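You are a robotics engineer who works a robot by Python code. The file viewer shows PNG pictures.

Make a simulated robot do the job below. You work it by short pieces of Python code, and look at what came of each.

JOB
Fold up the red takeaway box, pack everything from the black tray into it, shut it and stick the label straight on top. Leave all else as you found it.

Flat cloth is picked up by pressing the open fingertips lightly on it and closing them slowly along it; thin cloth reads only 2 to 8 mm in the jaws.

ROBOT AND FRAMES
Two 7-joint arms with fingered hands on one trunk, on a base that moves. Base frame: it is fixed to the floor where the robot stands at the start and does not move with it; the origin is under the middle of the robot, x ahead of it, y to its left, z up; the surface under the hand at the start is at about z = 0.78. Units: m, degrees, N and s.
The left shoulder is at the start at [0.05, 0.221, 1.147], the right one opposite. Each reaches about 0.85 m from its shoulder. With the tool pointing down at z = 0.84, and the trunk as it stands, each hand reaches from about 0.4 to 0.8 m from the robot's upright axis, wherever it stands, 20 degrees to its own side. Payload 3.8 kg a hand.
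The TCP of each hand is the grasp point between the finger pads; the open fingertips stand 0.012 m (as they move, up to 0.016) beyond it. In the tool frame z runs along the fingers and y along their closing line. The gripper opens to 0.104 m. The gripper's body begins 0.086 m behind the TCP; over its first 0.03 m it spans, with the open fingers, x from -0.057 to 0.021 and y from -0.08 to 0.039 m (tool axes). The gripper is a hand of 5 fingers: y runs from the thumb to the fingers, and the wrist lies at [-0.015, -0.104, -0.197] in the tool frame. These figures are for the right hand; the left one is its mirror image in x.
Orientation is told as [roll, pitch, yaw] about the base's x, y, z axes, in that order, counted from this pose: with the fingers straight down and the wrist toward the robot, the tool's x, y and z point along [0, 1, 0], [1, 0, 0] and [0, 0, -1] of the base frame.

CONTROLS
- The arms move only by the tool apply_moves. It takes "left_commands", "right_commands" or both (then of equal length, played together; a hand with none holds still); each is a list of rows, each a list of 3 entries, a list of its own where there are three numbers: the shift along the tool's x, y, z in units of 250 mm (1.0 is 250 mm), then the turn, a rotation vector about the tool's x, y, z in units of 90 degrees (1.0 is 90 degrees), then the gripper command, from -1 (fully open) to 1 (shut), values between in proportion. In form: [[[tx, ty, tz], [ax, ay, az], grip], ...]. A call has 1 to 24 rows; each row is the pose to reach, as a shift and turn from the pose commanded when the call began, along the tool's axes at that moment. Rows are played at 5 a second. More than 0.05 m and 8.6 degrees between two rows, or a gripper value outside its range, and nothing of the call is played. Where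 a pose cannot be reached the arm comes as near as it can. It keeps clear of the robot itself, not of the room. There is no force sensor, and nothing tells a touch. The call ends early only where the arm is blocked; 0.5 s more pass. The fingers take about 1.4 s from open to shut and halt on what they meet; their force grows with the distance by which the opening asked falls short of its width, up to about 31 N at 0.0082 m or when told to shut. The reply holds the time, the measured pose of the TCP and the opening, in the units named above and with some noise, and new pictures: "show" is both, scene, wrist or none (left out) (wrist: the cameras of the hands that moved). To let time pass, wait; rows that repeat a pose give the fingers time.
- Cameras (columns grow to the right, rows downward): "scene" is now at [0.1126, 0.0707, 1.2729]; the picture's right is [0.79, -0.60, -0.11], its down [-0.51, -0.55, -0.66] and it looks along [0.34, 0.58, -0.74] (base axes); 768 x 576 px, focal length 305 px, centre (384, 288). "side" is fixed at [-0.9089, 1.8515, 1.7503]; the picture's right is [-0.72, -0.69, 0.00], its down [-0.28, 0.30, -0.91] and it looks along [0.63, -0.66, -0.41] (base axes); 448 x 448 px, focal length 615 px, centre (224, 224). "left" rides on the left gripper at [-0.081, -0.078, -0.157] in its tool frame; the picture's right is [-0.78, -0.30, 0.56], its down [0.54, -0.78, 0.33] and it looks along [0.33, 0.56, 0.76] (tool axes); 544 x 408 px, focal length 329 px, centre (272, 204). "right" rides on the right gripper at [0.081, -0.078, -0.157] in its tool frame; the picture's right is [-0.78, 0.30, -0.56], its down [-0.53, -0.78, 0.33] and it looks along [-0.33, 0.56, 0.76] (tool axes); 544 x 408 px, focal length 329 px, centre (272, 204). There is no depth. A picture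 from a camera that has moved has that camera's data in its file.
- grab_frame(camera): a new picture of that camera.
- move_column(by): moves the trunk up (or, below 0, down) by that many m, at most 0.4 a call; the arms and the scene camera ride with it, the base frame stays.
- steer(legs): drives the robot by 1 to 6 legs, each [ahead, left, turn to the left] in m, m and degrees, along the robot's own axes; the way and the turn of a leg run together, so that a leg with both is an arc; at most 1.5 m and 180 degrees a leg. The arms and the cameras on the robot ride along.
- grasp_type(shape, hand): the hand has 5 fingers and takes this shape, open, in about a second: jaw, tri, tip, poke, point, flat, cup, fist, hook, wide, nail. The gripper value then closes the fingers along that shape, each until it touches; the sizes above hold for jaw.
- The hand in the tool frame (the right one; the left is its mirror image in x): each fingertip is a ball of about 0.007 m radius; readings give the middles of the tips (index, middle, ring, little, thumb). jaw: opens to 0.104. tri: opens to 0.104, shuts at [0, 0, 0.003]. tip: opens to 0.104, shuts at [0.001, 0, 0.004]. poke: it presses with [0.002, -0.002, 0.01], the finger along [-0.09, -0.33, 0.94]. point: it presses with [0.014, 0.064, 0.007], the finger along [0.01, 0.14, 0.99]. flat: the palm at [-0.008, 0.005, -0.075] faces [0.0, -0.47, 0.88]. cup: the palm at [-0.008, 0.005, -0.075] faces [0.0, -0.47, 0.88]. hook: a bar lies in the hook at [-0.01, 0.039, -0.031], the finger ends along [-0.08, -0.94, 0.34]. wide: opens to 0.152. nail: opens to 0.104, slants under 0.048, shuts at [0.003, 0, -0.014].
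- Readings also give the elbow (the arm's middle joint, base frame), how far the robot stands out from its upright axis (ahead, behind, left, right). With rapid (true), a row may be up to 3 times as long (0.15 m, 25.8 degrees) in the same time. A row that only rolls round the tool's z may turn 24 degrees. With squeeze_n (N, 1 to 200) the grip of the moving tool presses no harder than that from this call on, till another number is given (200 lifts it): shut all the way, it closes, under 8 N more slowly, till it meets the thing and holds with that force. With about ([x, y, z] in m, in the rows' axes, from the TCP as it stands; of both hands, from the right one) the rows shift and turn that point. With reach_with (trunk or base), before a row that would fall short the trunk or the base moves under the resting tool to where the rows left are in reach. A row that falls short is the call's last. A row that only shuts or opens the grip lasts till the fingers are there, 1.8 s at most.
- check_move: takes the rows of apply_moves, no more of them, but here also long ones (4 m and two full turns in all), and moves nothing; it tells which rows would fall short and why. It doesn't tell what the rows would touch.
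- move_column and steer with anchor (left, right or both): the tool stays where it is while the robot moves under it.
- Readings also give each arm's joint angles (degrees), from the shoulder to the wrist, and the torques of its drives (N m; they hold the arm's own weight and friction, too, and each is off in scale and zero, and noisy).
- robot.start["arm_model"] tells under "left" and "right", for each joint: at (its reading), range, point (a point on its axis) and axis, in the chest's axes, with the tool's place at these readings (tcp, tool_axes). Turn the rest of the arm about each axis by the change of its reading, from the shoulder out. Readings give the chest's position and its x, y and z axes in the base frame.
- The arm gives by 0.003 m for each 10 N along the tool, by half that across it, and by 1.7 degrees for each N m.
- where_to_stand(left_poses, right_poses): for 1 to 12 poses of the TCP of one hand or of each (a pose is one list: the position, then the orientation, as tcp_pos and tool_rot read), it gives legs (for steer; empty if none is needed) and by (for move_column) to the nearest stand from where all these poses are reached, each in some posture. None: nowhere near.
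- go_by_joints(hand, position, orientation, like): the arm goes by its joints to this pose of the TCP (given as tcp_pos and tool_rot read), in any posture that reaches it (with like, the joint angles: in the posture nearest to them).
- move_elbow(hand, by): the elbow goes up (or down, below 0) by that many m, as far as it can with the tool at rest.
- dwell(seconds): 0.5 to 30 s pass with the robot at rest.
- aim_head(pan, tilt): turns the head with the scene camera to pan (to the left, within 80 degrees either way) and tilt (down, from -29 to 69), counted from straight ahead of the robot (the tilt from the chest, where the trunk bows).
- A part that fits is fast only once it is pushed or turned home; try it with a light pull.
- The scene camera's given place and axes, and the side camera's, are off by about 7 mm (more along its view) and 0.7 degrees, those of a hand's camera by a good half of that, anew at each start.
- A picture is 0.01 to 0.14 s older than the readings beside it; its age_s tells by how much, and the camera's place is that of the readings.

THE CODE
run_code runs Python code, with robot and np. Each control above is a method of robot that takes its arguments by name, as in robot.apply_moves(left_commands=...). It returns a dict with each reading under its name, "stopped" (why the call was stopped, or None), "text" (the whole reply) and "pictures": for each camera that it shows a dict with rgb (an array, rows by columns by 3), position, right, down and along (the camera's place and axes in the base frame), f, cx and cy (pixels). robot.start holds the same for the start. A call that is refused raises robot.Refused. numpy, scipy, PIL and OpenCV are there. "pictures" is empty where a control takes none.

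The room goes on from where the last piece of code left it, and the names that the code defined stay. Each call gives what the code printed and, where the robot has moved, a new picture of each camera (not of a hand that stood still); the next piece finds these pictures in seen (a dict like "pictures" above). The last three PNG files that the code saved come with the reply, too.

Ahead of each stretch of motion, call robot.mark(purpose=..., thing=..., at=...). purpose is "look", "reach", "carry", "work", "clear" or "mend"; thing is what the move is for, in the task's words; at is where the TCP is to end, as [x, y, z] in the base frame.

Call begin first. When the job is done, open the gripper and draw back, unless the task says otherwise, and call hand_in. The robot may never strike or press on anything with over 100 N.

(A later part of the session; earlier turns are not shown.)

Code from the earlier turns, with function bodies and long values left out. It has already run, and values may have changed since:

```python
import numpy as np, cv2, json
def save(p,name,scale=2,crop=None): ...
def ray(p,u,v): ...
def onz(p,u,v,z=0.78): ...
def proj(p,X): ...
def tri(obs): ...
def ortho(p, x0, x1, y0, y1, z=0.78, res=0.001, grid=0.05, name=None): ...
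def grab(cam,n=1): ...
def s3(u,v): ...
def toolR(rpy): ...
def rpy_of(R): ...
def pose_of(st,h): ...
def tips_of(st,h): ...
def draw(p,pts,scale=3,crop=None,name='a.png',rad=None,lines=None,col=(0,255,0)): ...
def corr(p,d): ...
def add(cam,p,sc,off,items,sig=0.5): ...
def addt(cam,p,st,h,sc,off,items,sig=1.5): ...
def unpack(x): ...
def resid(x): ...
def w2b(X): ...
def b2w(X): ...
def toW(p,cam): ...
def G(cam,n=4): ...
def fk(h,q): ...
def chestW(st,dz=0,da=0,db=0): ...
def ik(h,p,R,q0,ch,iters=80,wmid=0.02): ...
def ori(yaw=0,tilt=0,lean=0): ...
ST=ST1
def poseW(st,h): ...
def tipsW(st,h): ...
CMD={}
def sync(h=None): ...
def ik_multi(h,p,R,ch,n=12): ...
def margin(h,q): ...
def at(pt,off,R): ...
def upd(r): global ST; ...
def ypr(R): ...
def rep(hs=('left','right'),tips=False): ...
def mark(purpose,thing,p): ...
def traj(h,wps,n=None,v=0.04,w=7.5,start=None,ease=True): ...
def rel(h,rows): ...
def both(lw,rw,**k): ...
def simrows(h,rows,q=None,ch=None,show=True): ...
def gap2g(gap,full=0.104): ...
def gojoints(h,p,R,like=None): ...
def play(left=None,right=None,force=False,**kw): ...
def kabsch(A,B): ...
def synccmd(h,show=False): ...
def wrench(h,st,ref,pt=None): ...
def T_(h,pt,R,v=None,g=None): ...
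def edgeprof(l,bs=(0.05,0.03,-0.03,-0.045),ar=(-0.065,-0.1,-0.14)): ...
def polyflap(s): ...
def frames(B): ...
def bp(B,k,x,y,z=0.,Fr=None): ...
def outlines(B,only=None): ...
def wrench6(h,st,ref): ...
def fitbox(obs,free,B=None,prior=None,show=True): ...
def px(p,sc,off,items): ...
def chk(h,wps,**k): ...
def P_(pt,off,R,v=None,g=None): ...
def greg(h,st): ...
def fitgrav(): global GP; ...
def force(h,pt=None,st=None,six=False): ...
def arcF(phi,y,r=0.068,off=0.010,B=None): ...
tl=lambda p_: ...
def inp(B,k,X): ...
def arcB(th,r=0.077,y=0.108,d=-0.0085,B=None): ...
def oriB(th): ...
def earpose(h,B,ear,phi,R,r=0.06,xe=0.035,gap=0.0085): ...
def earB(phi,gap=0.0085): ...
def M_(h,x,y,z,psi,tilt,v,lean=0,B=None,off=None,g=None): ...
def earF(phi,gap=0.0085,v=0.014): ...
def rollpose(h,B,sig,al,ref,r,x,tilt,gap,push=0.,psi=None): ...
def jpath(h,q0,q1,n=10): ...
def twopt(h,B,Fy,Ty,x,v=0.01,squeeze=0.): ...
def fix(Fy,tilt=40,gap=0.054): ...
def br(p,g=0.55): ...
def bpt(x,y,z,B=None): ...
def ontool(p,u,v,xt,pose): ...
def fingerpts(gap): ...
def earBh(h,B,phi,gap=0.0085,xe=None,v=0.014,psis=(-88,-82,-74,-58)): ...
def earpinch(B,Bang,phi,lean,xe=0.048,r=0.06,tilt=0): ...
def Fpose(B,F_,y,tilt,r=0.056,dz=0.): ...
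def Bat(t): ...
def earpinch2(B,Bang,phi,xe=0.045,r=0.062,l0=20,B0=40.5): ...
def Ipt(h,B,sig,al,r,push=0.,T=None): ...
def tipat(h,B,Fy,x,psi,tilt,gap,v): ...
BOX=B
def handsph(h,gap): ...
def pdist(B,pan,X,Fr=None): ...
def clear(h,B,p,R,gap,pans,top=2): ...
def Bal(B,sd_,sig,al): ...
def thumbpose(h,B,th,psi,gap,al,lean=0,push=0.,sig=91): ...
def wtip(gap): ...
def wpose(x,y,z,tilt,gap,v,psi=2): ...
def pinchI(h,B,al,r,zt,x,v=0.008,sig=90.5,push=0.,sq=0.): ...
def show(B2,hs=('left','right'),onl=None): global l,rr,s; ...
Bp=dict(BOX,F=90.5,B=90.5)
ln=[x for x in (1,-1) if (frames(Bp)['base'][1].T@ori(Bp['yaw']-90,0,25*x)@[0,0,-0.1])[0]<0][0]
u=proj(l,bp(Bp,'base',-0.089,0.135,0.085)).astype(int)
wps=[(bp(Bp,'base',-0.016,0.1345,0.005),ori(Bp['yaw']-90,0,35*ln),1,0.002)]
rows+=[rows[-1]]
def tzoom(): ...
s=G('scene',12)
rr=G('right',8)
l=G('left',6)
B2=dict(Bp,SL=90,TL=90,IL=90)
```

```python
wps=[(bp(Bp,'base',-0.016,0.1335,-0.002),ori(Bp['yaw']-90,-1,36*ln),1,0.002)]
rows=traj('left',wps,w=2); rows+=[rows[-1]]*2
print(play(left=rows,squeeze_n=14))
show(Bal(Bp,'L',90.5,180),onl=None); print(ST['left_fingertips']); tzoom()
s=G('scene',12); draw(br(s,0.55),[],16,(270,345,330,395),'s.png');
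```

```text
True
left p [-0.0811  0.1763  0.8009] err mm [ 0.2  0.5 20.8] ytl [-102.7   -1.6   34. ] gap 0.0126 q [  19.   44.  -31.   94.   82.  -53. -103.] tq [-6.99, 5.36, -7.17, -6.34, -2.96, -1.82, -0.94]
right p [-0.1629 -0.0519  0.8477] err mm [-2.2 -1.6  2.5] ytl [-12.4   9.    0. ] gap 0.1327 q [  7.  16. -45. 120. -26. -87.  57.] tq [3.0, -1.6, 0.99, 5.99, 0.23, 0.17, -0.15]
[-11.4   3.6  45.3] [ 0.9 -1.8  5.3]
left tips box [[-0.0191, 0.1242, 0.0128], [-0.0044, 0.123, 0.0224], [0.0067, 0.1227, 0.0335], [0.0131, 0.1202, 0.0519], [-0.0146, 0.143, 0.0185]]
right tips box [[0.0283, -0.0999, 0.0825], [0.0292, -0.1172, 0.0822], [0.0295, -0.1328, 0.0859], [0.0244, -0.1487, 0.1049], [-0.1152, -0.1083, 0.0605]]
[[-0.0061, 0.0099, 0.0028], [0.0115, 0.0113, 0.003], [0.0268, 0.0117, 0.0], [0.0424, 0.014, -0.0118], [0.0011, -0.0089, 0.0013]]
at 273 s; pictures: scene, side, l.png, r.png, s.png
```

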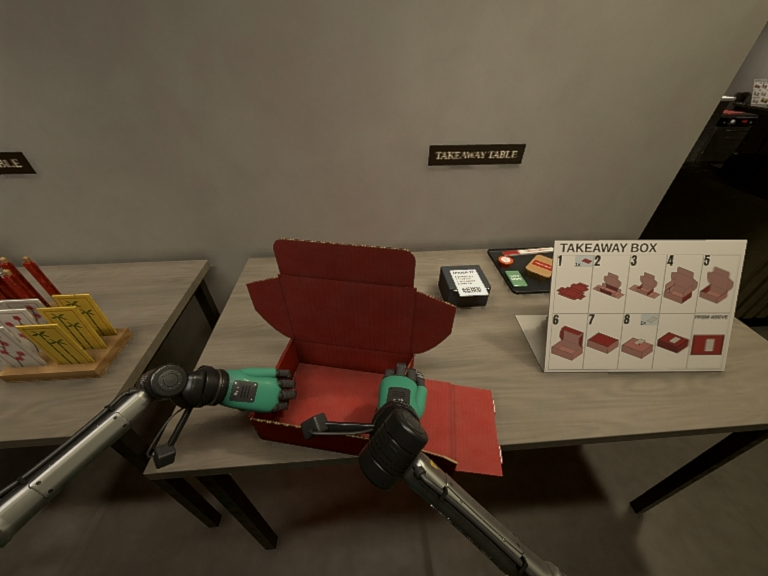

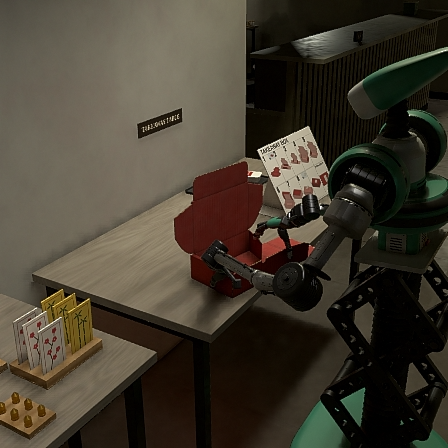

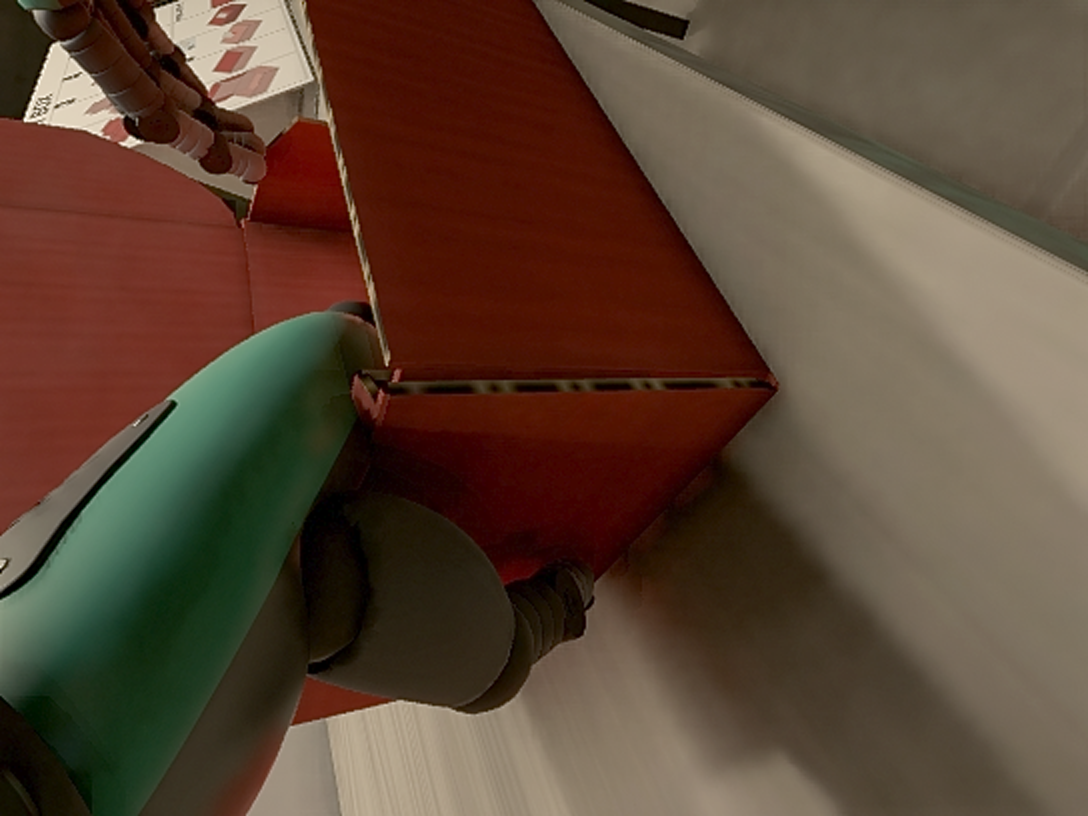

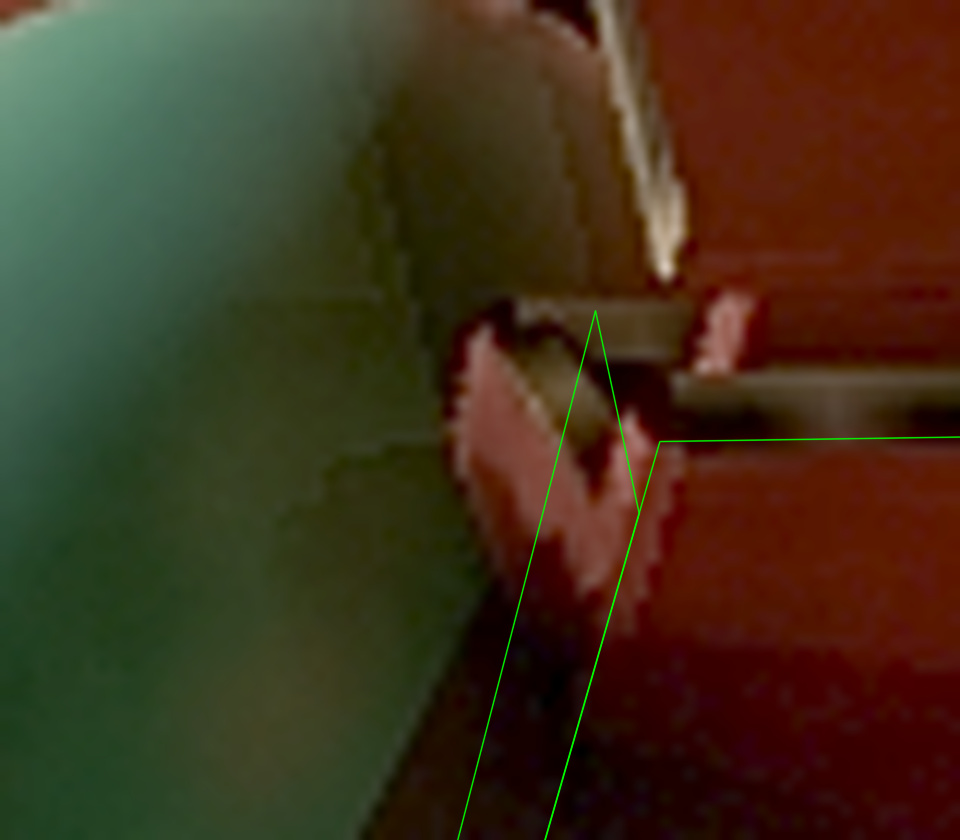

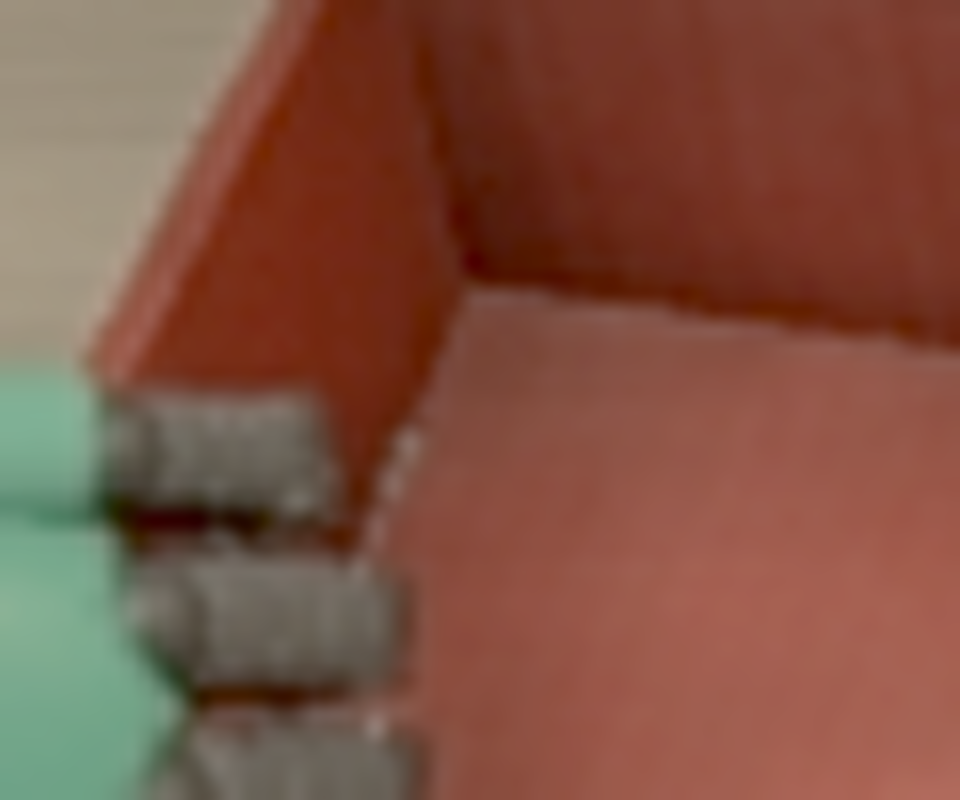

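```python
row=(CMD['left'][0],CMD['left'][1],1)
print(play(left=[row]*3,squeeze_n=200))
show(Bal(Bp,'L',90.5,180),onl=None); print(ST['left_fingertips']); tzoom()
s=G('scene',12); draw(br(s,0.55),[],16,(270,345,330,395),'s.png');
```

```text
True
left p [-0.0814  0.1765  0.8006] err mm [-0.1  0.7 20.5] ytl [-102.8   -1.7   33.7] gap 0.0102 q [  19.   44.  -31.   94.   82.  -53. -102.] tq [-7.15, 5.84, -6.85, -5.95, -2.86, -1.68, -0.94]
right p [-0.1632 -0.0518  0.8477] err mm [-2.5 -1.5  2.5] ytl [-12.4   9.    0. ] gap 0.1326 q [  7.  16. -45. 120. -26. -87.  57.] tq [2.94, -1.34, 1.04, 6.09, 0.06, 0.15, -0.14]
[-11.5   3.6  44.4] [ 0.7 -1.3  4.9]
left tips box [[-0.0181, 0.1251, 0.0144], [-0.0065, 0.1247, 0.0225], [0.0066, 0.1234, 0.0334], [0.0119, 0.1222, 0.0506], [-0.0146, 0.1422, 0.0188]]
right tips box [[0.028, -0.0999, 0.0825], [0.0289, -0.1172, 0.0822], [0.0292, -0.1328, 0.0859], [0.0241, -0.1487, 0.1049], [-0.1155, -0.1083, 0.0605]]
[[-0.0039, 0.0091, 0.002], [0.0102, 0.0097, 0.0017], [0.0272, 0.0111, -0.0002], [0.0411, 0.0121, -0.0116], [0.0017, -0.008, 0.0009]]
at 274 s; pictures: scene, side, l.png, r.png, s.png
```

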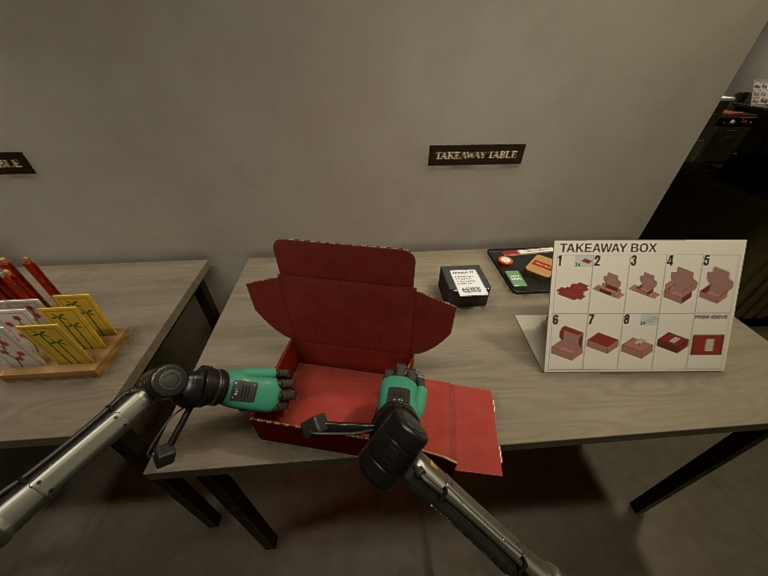

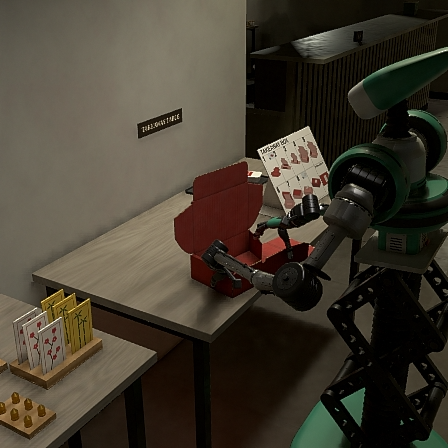

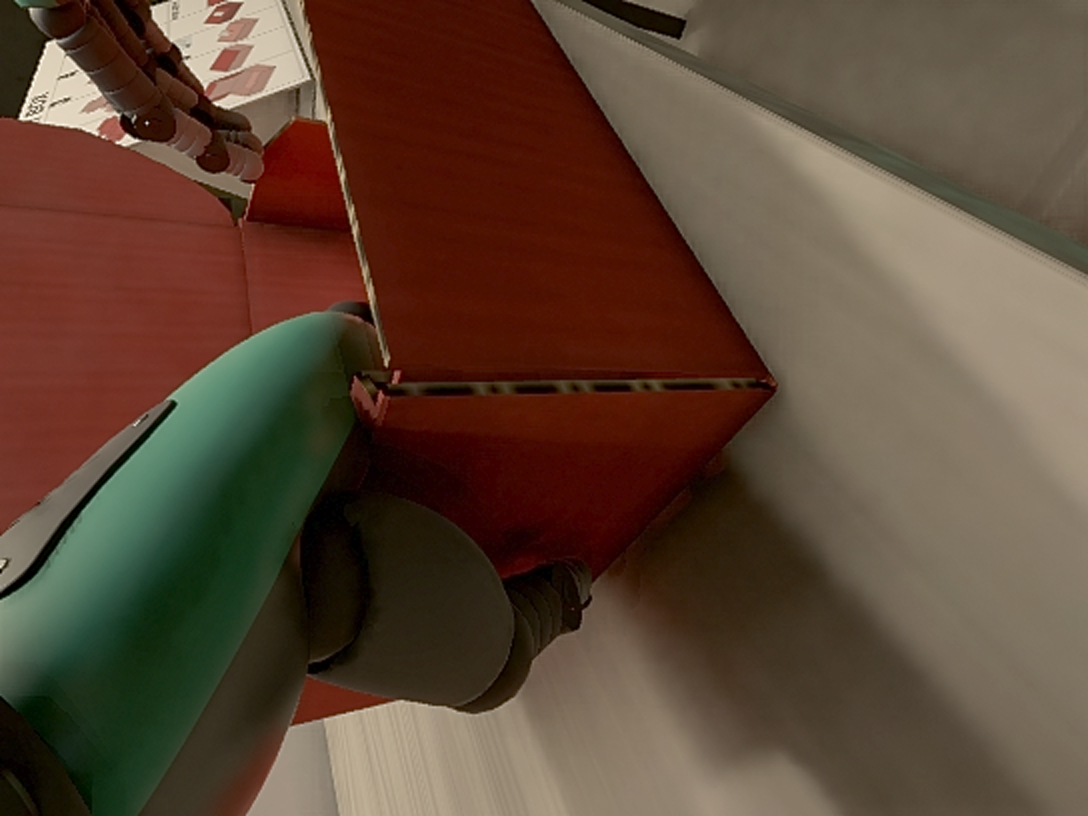

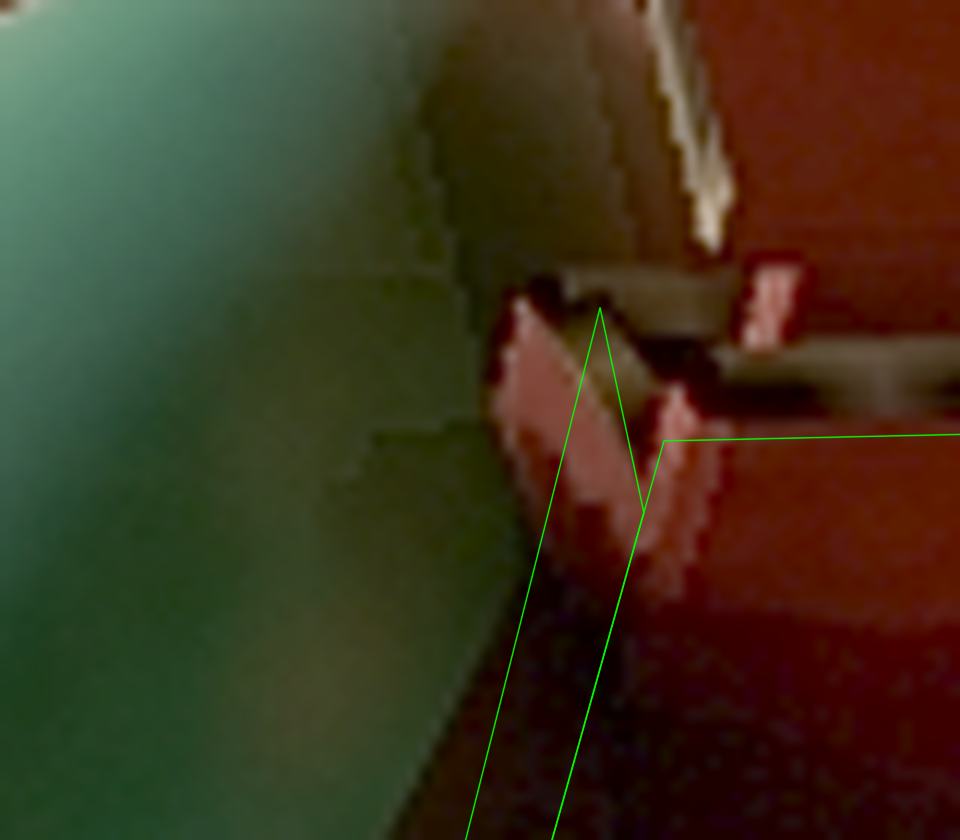

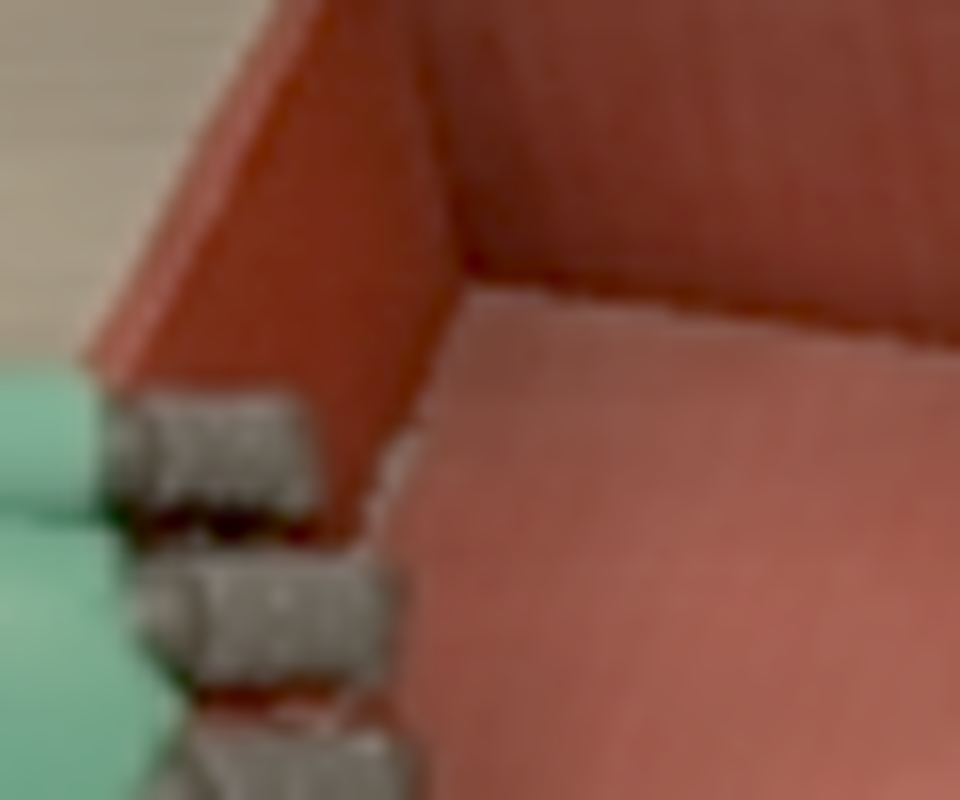

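```python
print(play(left=[row]*4,squeeze_n=3))
show(Bal(Bp,'L',90.5,180),onl=None); print(ST['left_fingertips']); tzoom()
s=G('scene',12); draw(br(s,0.55),[],16,(270,345,330,395),'s.png');
```

```text
True
left p [-0.082   0.1753  0.8015] err mm [-0.8 -0.5 21.4] ytl [-102.8   -1.6   33.6] gap 0.0126 q [  19.   44.  -31.   94.   82.  -53. -102.] tq [-5.94, 6.92, -5.55, -6.21, -3.22, -1.52, -0.91]
right p [-0.1631 -0.052   0.8478] err mm [-2.5 -1.7  2.6] ytl [-12.4   9.    0. ] gap 0.1326 q [  7.  16. -45. 120. -26. -87.  57.] tq [3.1, -0.93, 1.07, 6.08, 0.04, 0.15, -0.17]
[-11.5   0.7  42.6] [ 0.6 -1.2  5. ]
left tips box [[-0.0198, 0.1212, 0.0132], [-0.0052, 0.121, 0.0228], [0.0066, 0.1221, 0.0341], [0.0125, 0.1228, 0.0524], [-0.0145, 0.1435, 0.019]]
right tips box [[0.0281, -0.1001, 0.0826], [0.0291, -0.1174, 0.0823], [0.0293, -0.133, 0.086], [0.0242, -0.1489, 0.105], [-0.1154, -0.1085, 0.0606]]
[[-0.0062, 0.0117, 0.003], [0.0113, 0.0121, 0.003], [0.0274, 0.0111, 0.0002], [0.0424, 0.0102, -0.0118], [0.0017, -0.0106, 0.0019]]
at 275 s; pictures: scene, side, l.png, r.png, s.png
```

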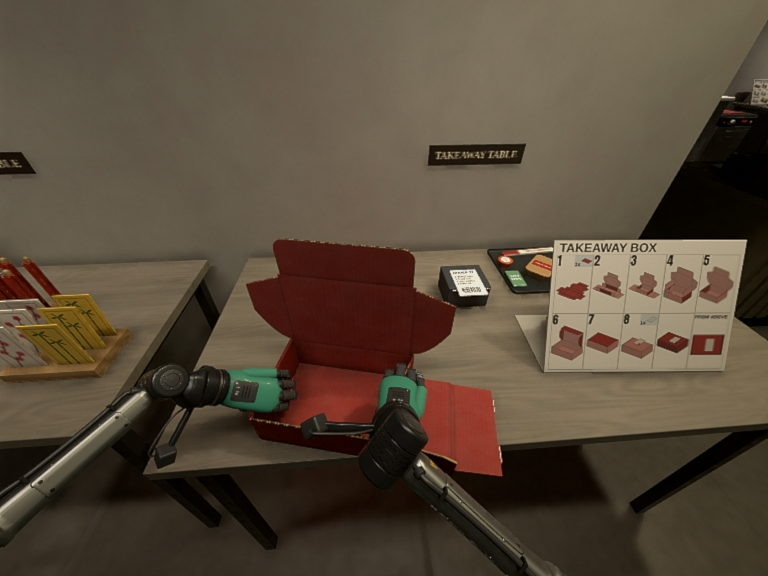

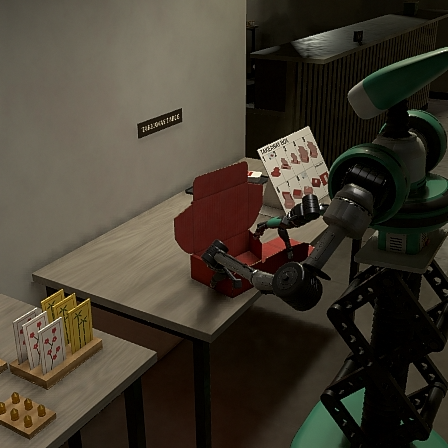

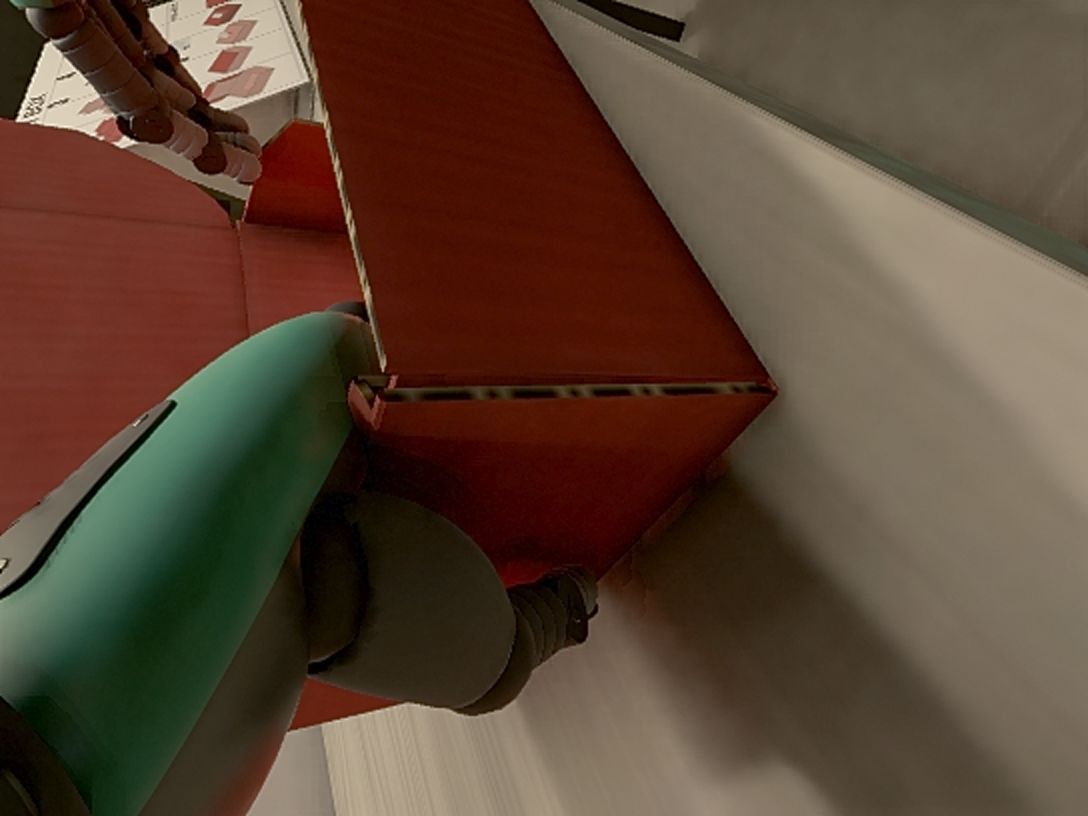

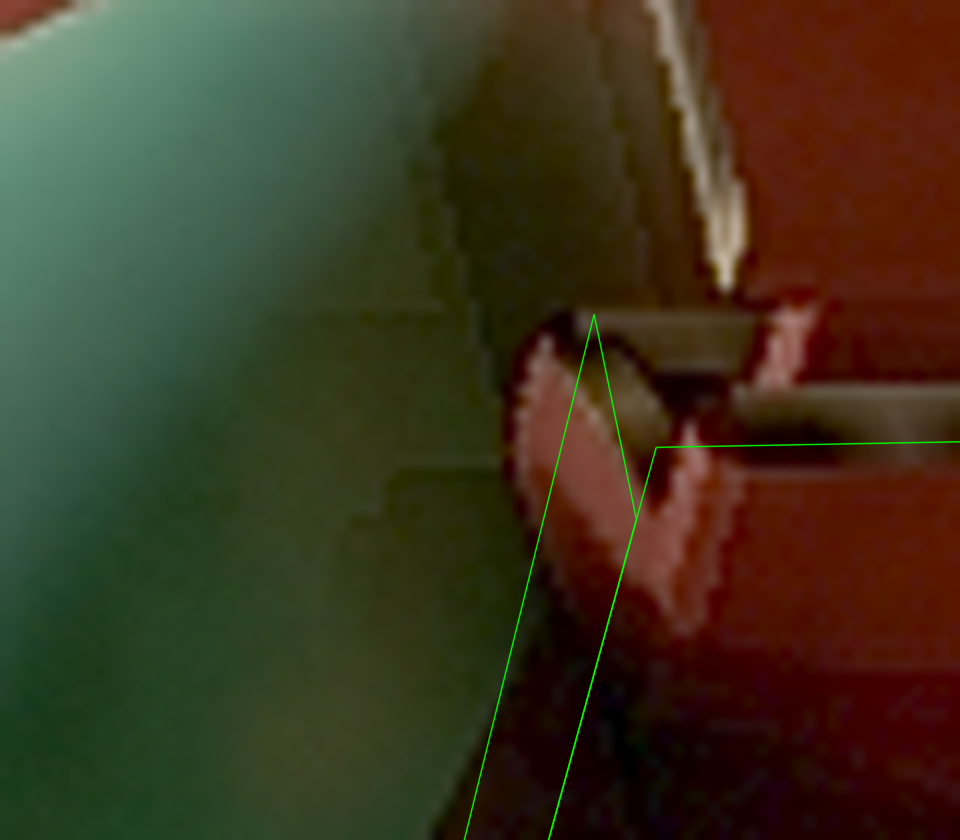

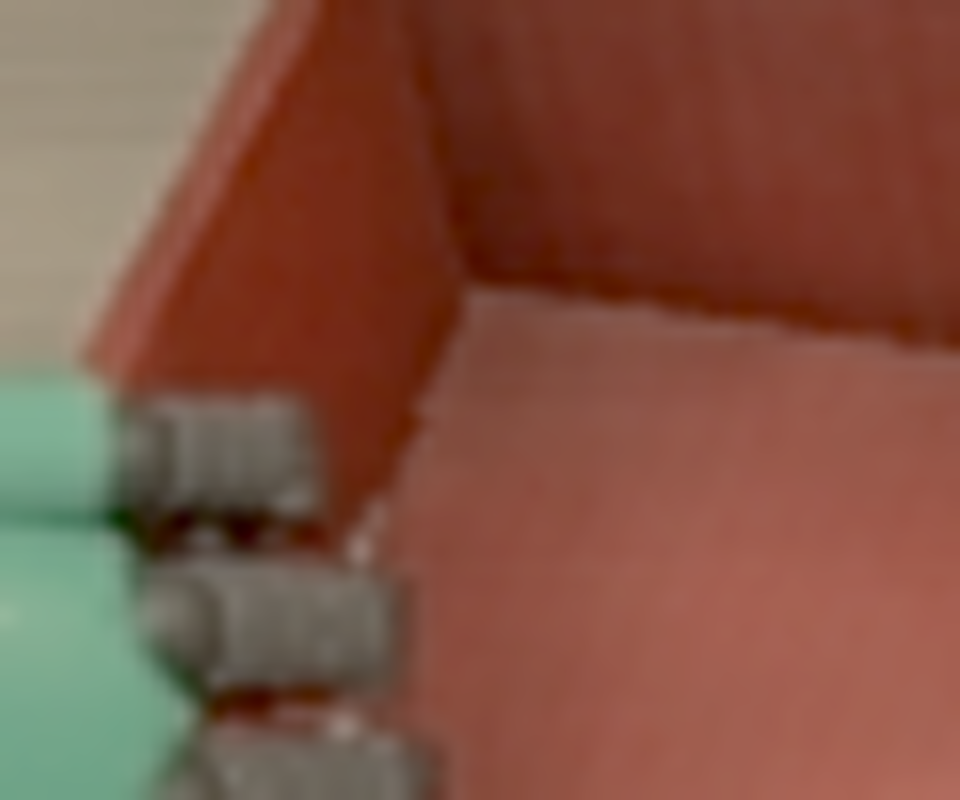

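```python
wps=[(bp(Bp,'base',-0.016,0.134,0.022),ori(Bp['yaw']-90,0,30*ln),1,0.008),(bp(Bp,'base',-0.010,0.1335,0.036),ori(Bp['yaw']-90,0,14*ln),1,0.006)]
rows=traj('left',wps,w=5); rows+=[(rows[-1][0],rows[-1][1],gap2g(0.045))]
mark('clear','left wall of the box',rows[-1][0])
print(play(left=rows)); upd(robot.dwell(seconds=0.6))
show(Bal(Bp,'L',90.5,180),onl=None); print(ST['left_fingertips']); tzoom()
s=G('scene',12); draw(br(s,0.55),[],10,(240,340,335,430),'s.png');
```

```text
True
left p [-0.0764  0.1748  0.8193] err mm [-1.   0.5  1.2] ytl [-103.7    0.1   13.9] gap 0.045 q [ 35.  38. -37.  83.  83. -74. -91.] tq [11.98, 3.78, 5.54, 4.42, 0.59, 0.18, -0.04]
right p [-0.1616 -0.0505  0.8469] err mm [-1.  -0.2  1.7] ytl [-12.2   9.    0. ] gap 0.1326 q [  7.  16. -45. 120. -26. -87.  57.] tq [2.99, -0.77, 1.35, 5.49, 0.1, 0.05, -0.18]
[ 0.3 -1.3  0.4] [ 0.  -0.9  6.4]
left tips box [[-0.0159, 0.1037, 0.0318], [0.0002, 0.1036, 0.0364], [0.0166, 0.1041, 0.0429], [0.0271, 0.102, 0.059], [-0.0102, 0.1646, 0.034]]
right tips box [[0.0292, -0.098, 0.0817], [0.0302, -0.1153, 0.0814], [0.0305, -0.1309, 0.0851], [0.0254, -0.1468, 0.1041], [-0.1144, -0.1077, 0.0603]]
[[-0.006, 0.03, 0.0041], [0.0107, 0.0301, 0.0035], [0.0282, 0.0296, 0.0011], [0.0423, 0.0317, -0.012], [0.0, -0.0309, 0.0032]]
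at 279 s; pictures: scene, left, side, l.png, r.png, s.png
```

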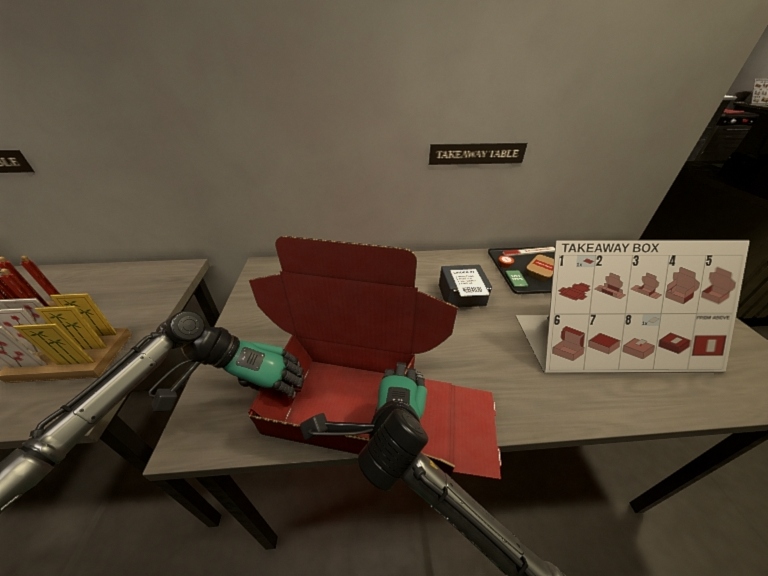

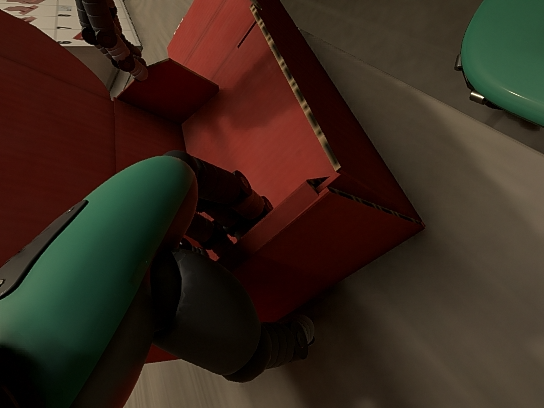

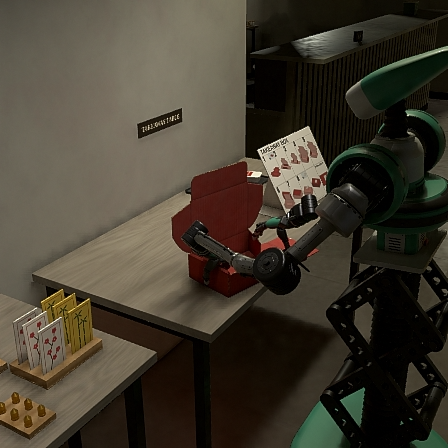

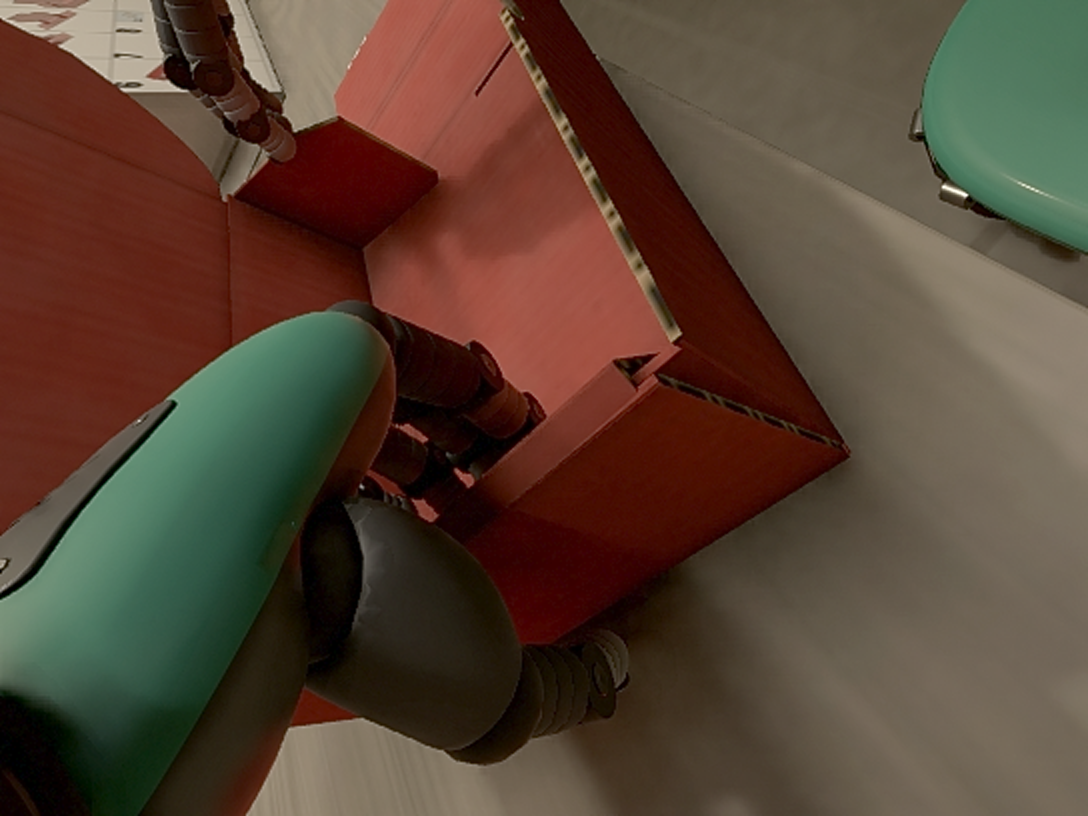

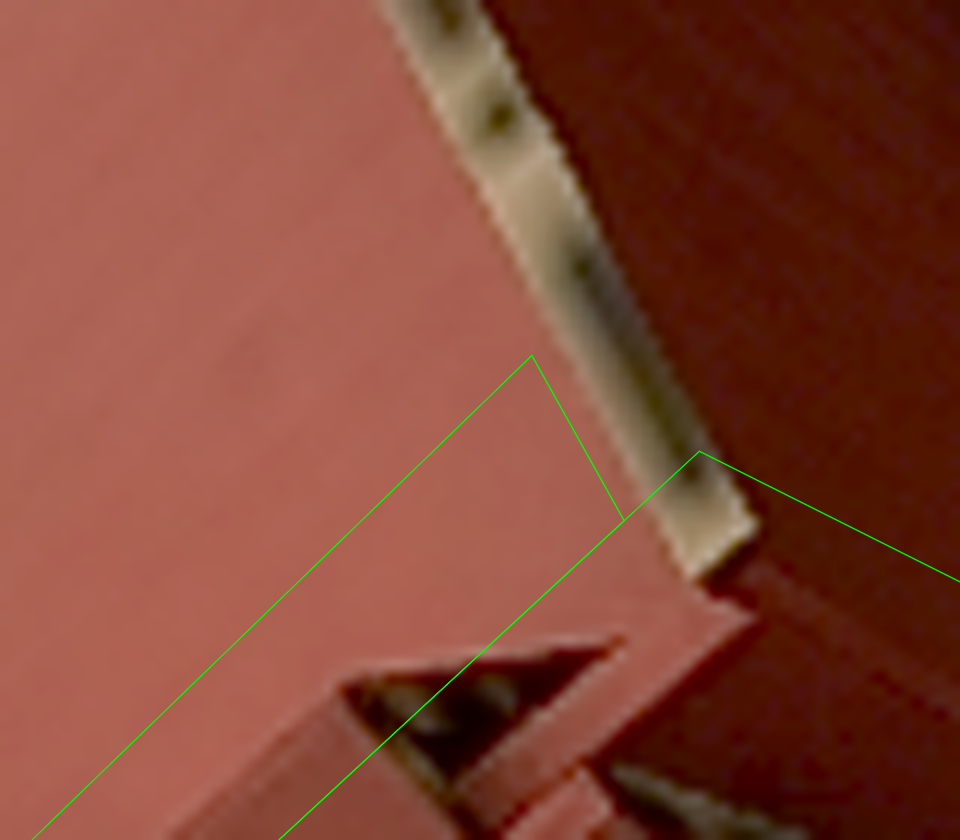

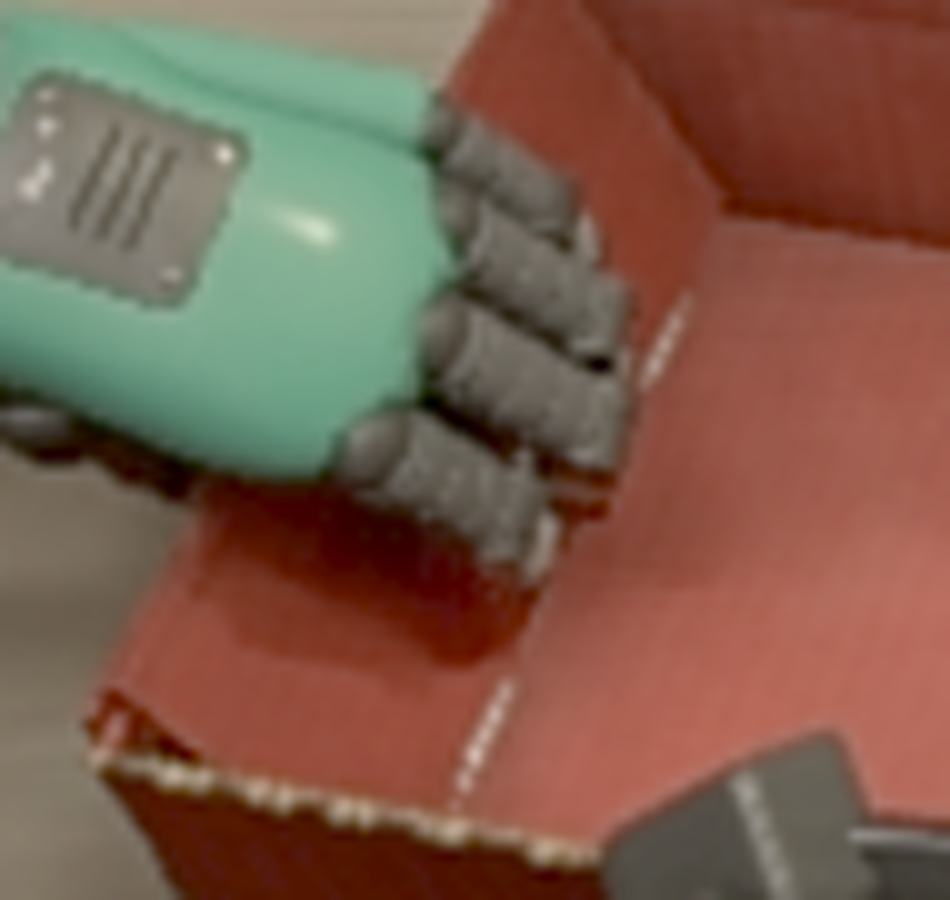

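```python
s=G('scene',6); l=G('left',4); rr=G('right',4)
B2=dict(BOX,SL=89,TL=55,IL=100)
on2=['base','F','B','IL','SL','eBR','lid','IR']
draw(br(s,0.7),[],3,(200,220,520,500),'s.png',lines=outlines(B2,on2)); draw(br(l,0.65),[],2,None,'l.png',lines=outlines(B2,on2)); draw(br(rr,0.6),tipsW(ST,'right'),2,None,'r.png',rad=0.007,lines=outlines(B2,on2))
st=dict(ST); st['left_joint angles']=[19,44,-31,94,82,-53,-102]; st['left_joint torques']=[-5.94, 6.92, -5.55, -6.21, -3.22, -1.52, -0.91]
for xx in (-0.05,-0.07,-0.09): print(xx,force('left',bp(Bp,'base',xx,0.131,0.087),st),force('left',bp(Bp,'base',xx,0.131,0.087),st,True))
```

```text
-0.05 [-2.6 -1.6 40. ] (array([-1.1, -1.2, 38.9]), array([-0.03,  0.53,  0.21]))
-0.07 [ 0.8 -2.4 39.2] (array([-1.1, -1.2, 38.9]), array([-0.21, -0.22,  0.18]))
-0.09 [ 4.7 -2.5 37. ] (array([-1.1, -1.2, 38.9]), array([-0.4 , -0.98,  0.15]))
at 279 s; pictures: s.png, l.png, r.png
```

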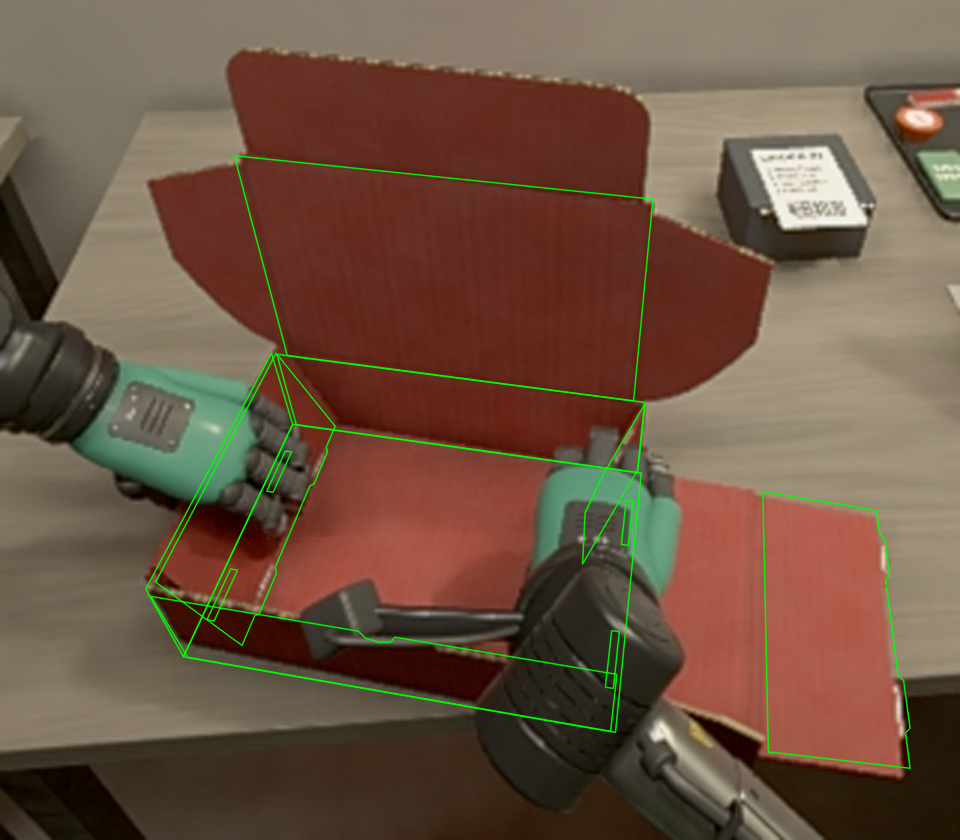

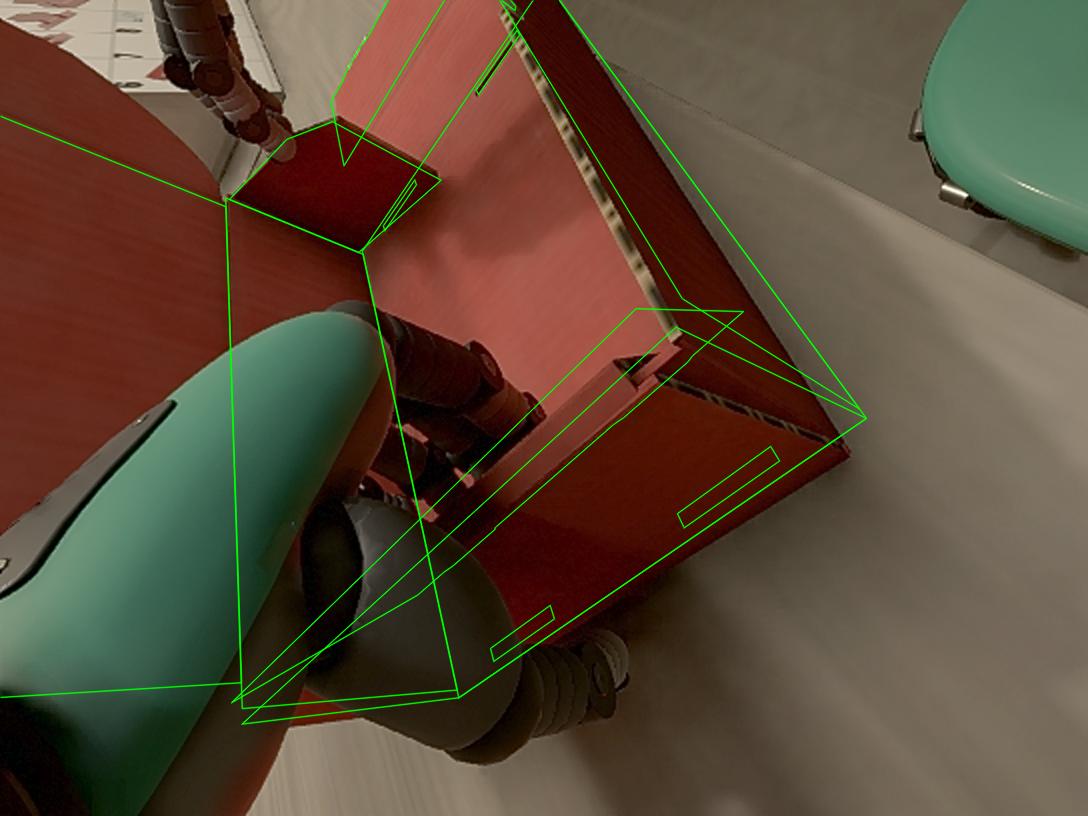

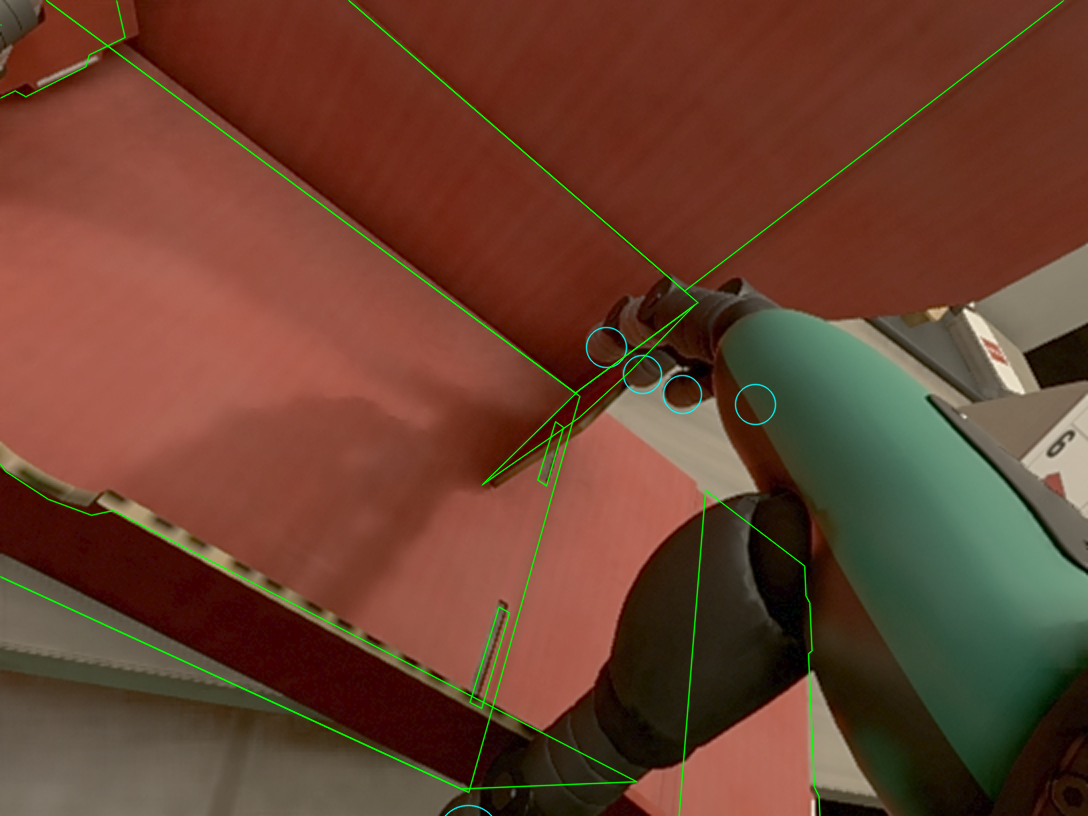

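```python
obs=px(l,2,(0,0),[('base',-0.0935,0.1395,849,454),('base',-0.031,-0.1314,478,94),('F',-0.082,0.135,677,338),('eBR',0.003,-0.087,437,178),('base',0.0905,-0.134,364,247),('SL',-0.092,0.083,659,378),('F',-0.082,0.0105,504,12)])
obs+=px(rr,2,(0,0),[('base',-0.031,-0.1314,504,602),('base',0.0905,-0.134,577,395),('F',-0.082,-0.0105,104,495),('eBR',0.003,-0.087,493,487),('IL',0.0853,0.0807,138,36)])
obs+=px(s,3,(200,220),[('fL',0.1465,0.073,148,182),('fR',0.1465,-0.073,774,265),('IR',-0.0853,-0.0807,903,777),('IR',0.0853,-0.0807,876,516)])
B1=fitbox(obs,['a','b','yaw','F','B','SL','IL','eBR','z','roll','pitch'],B=dict(BOX,F=87,B=90,lid=0,SL=89,TL=55,IL=95,SR=0),prior={'z':(0.7815,0.002),'roll':(0,0.7),'pitch':(0,0.7)})
draw(br(s,0.7),[],3,(200,220,520,500),'s.png',lines=outlines(B1,on2)); draw(br(l,0.65),[],2,None,'l.png',lines=outlines(B1,on2))
for h in ('left','right'): print(h,'tips box',np.array([inp(B1,'base',t) for t in tipsW(ST,h)]).round(4).tolist(),inp(B1,'base',CMD[h][0]).round(4))
print(inp(B1,'eBR',tipsW(ST,'right')[1]))
```

```text
{'a': -0.0918, 'b': 0.0405, 'yaw': -15.2994, 'F': 85.8248, 'B': 90.3921, 'SL': 88.6657, 'IL': 102.227, 'eBR': 108.1626, 'z': 0.781, 'roll': -0.4131, 'pitch': -0.568} res 2.6 [ 1.4 -1.7 -0.8  1.2 -0.9  0.4  0.8 -0.2 -1.3  2.6 -1.   0.4 -0.8  1.6 -0.1  1.5  1.2 -0.4 -1.2  1.5 -0.8  0.6  0.2 -0.5 -0.3  0.4  0.5 -1.9  0.8 -0.2  1.5  0.3 -0.2
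 -0.6 -0.8]
left tips box [[-0.0242, 0.1032, 0.0339], [-0.0081, 0.1036, 0.0383], [0.0083, 0.1045, 0.0447], [0.0191, 0.1026, 0.0607], [-0.0203, 0.1643, 0.0365]] [-0.0191  0.1332  0.0383]
right tips box [[0.0271, -0.0975, 0.0819], [0.0286, -0.1147, 0.0814], [0.0294, -0.1303, 0.085], [0.025, -0.1465, 0.1039], [-0.1164, -0.1111, 0.0617]] [-0.0418 -0.1062  0.0639]
[ 0.0818 -0.066  -0.0003]
at 279 s; pictures: s.png, l.png
```

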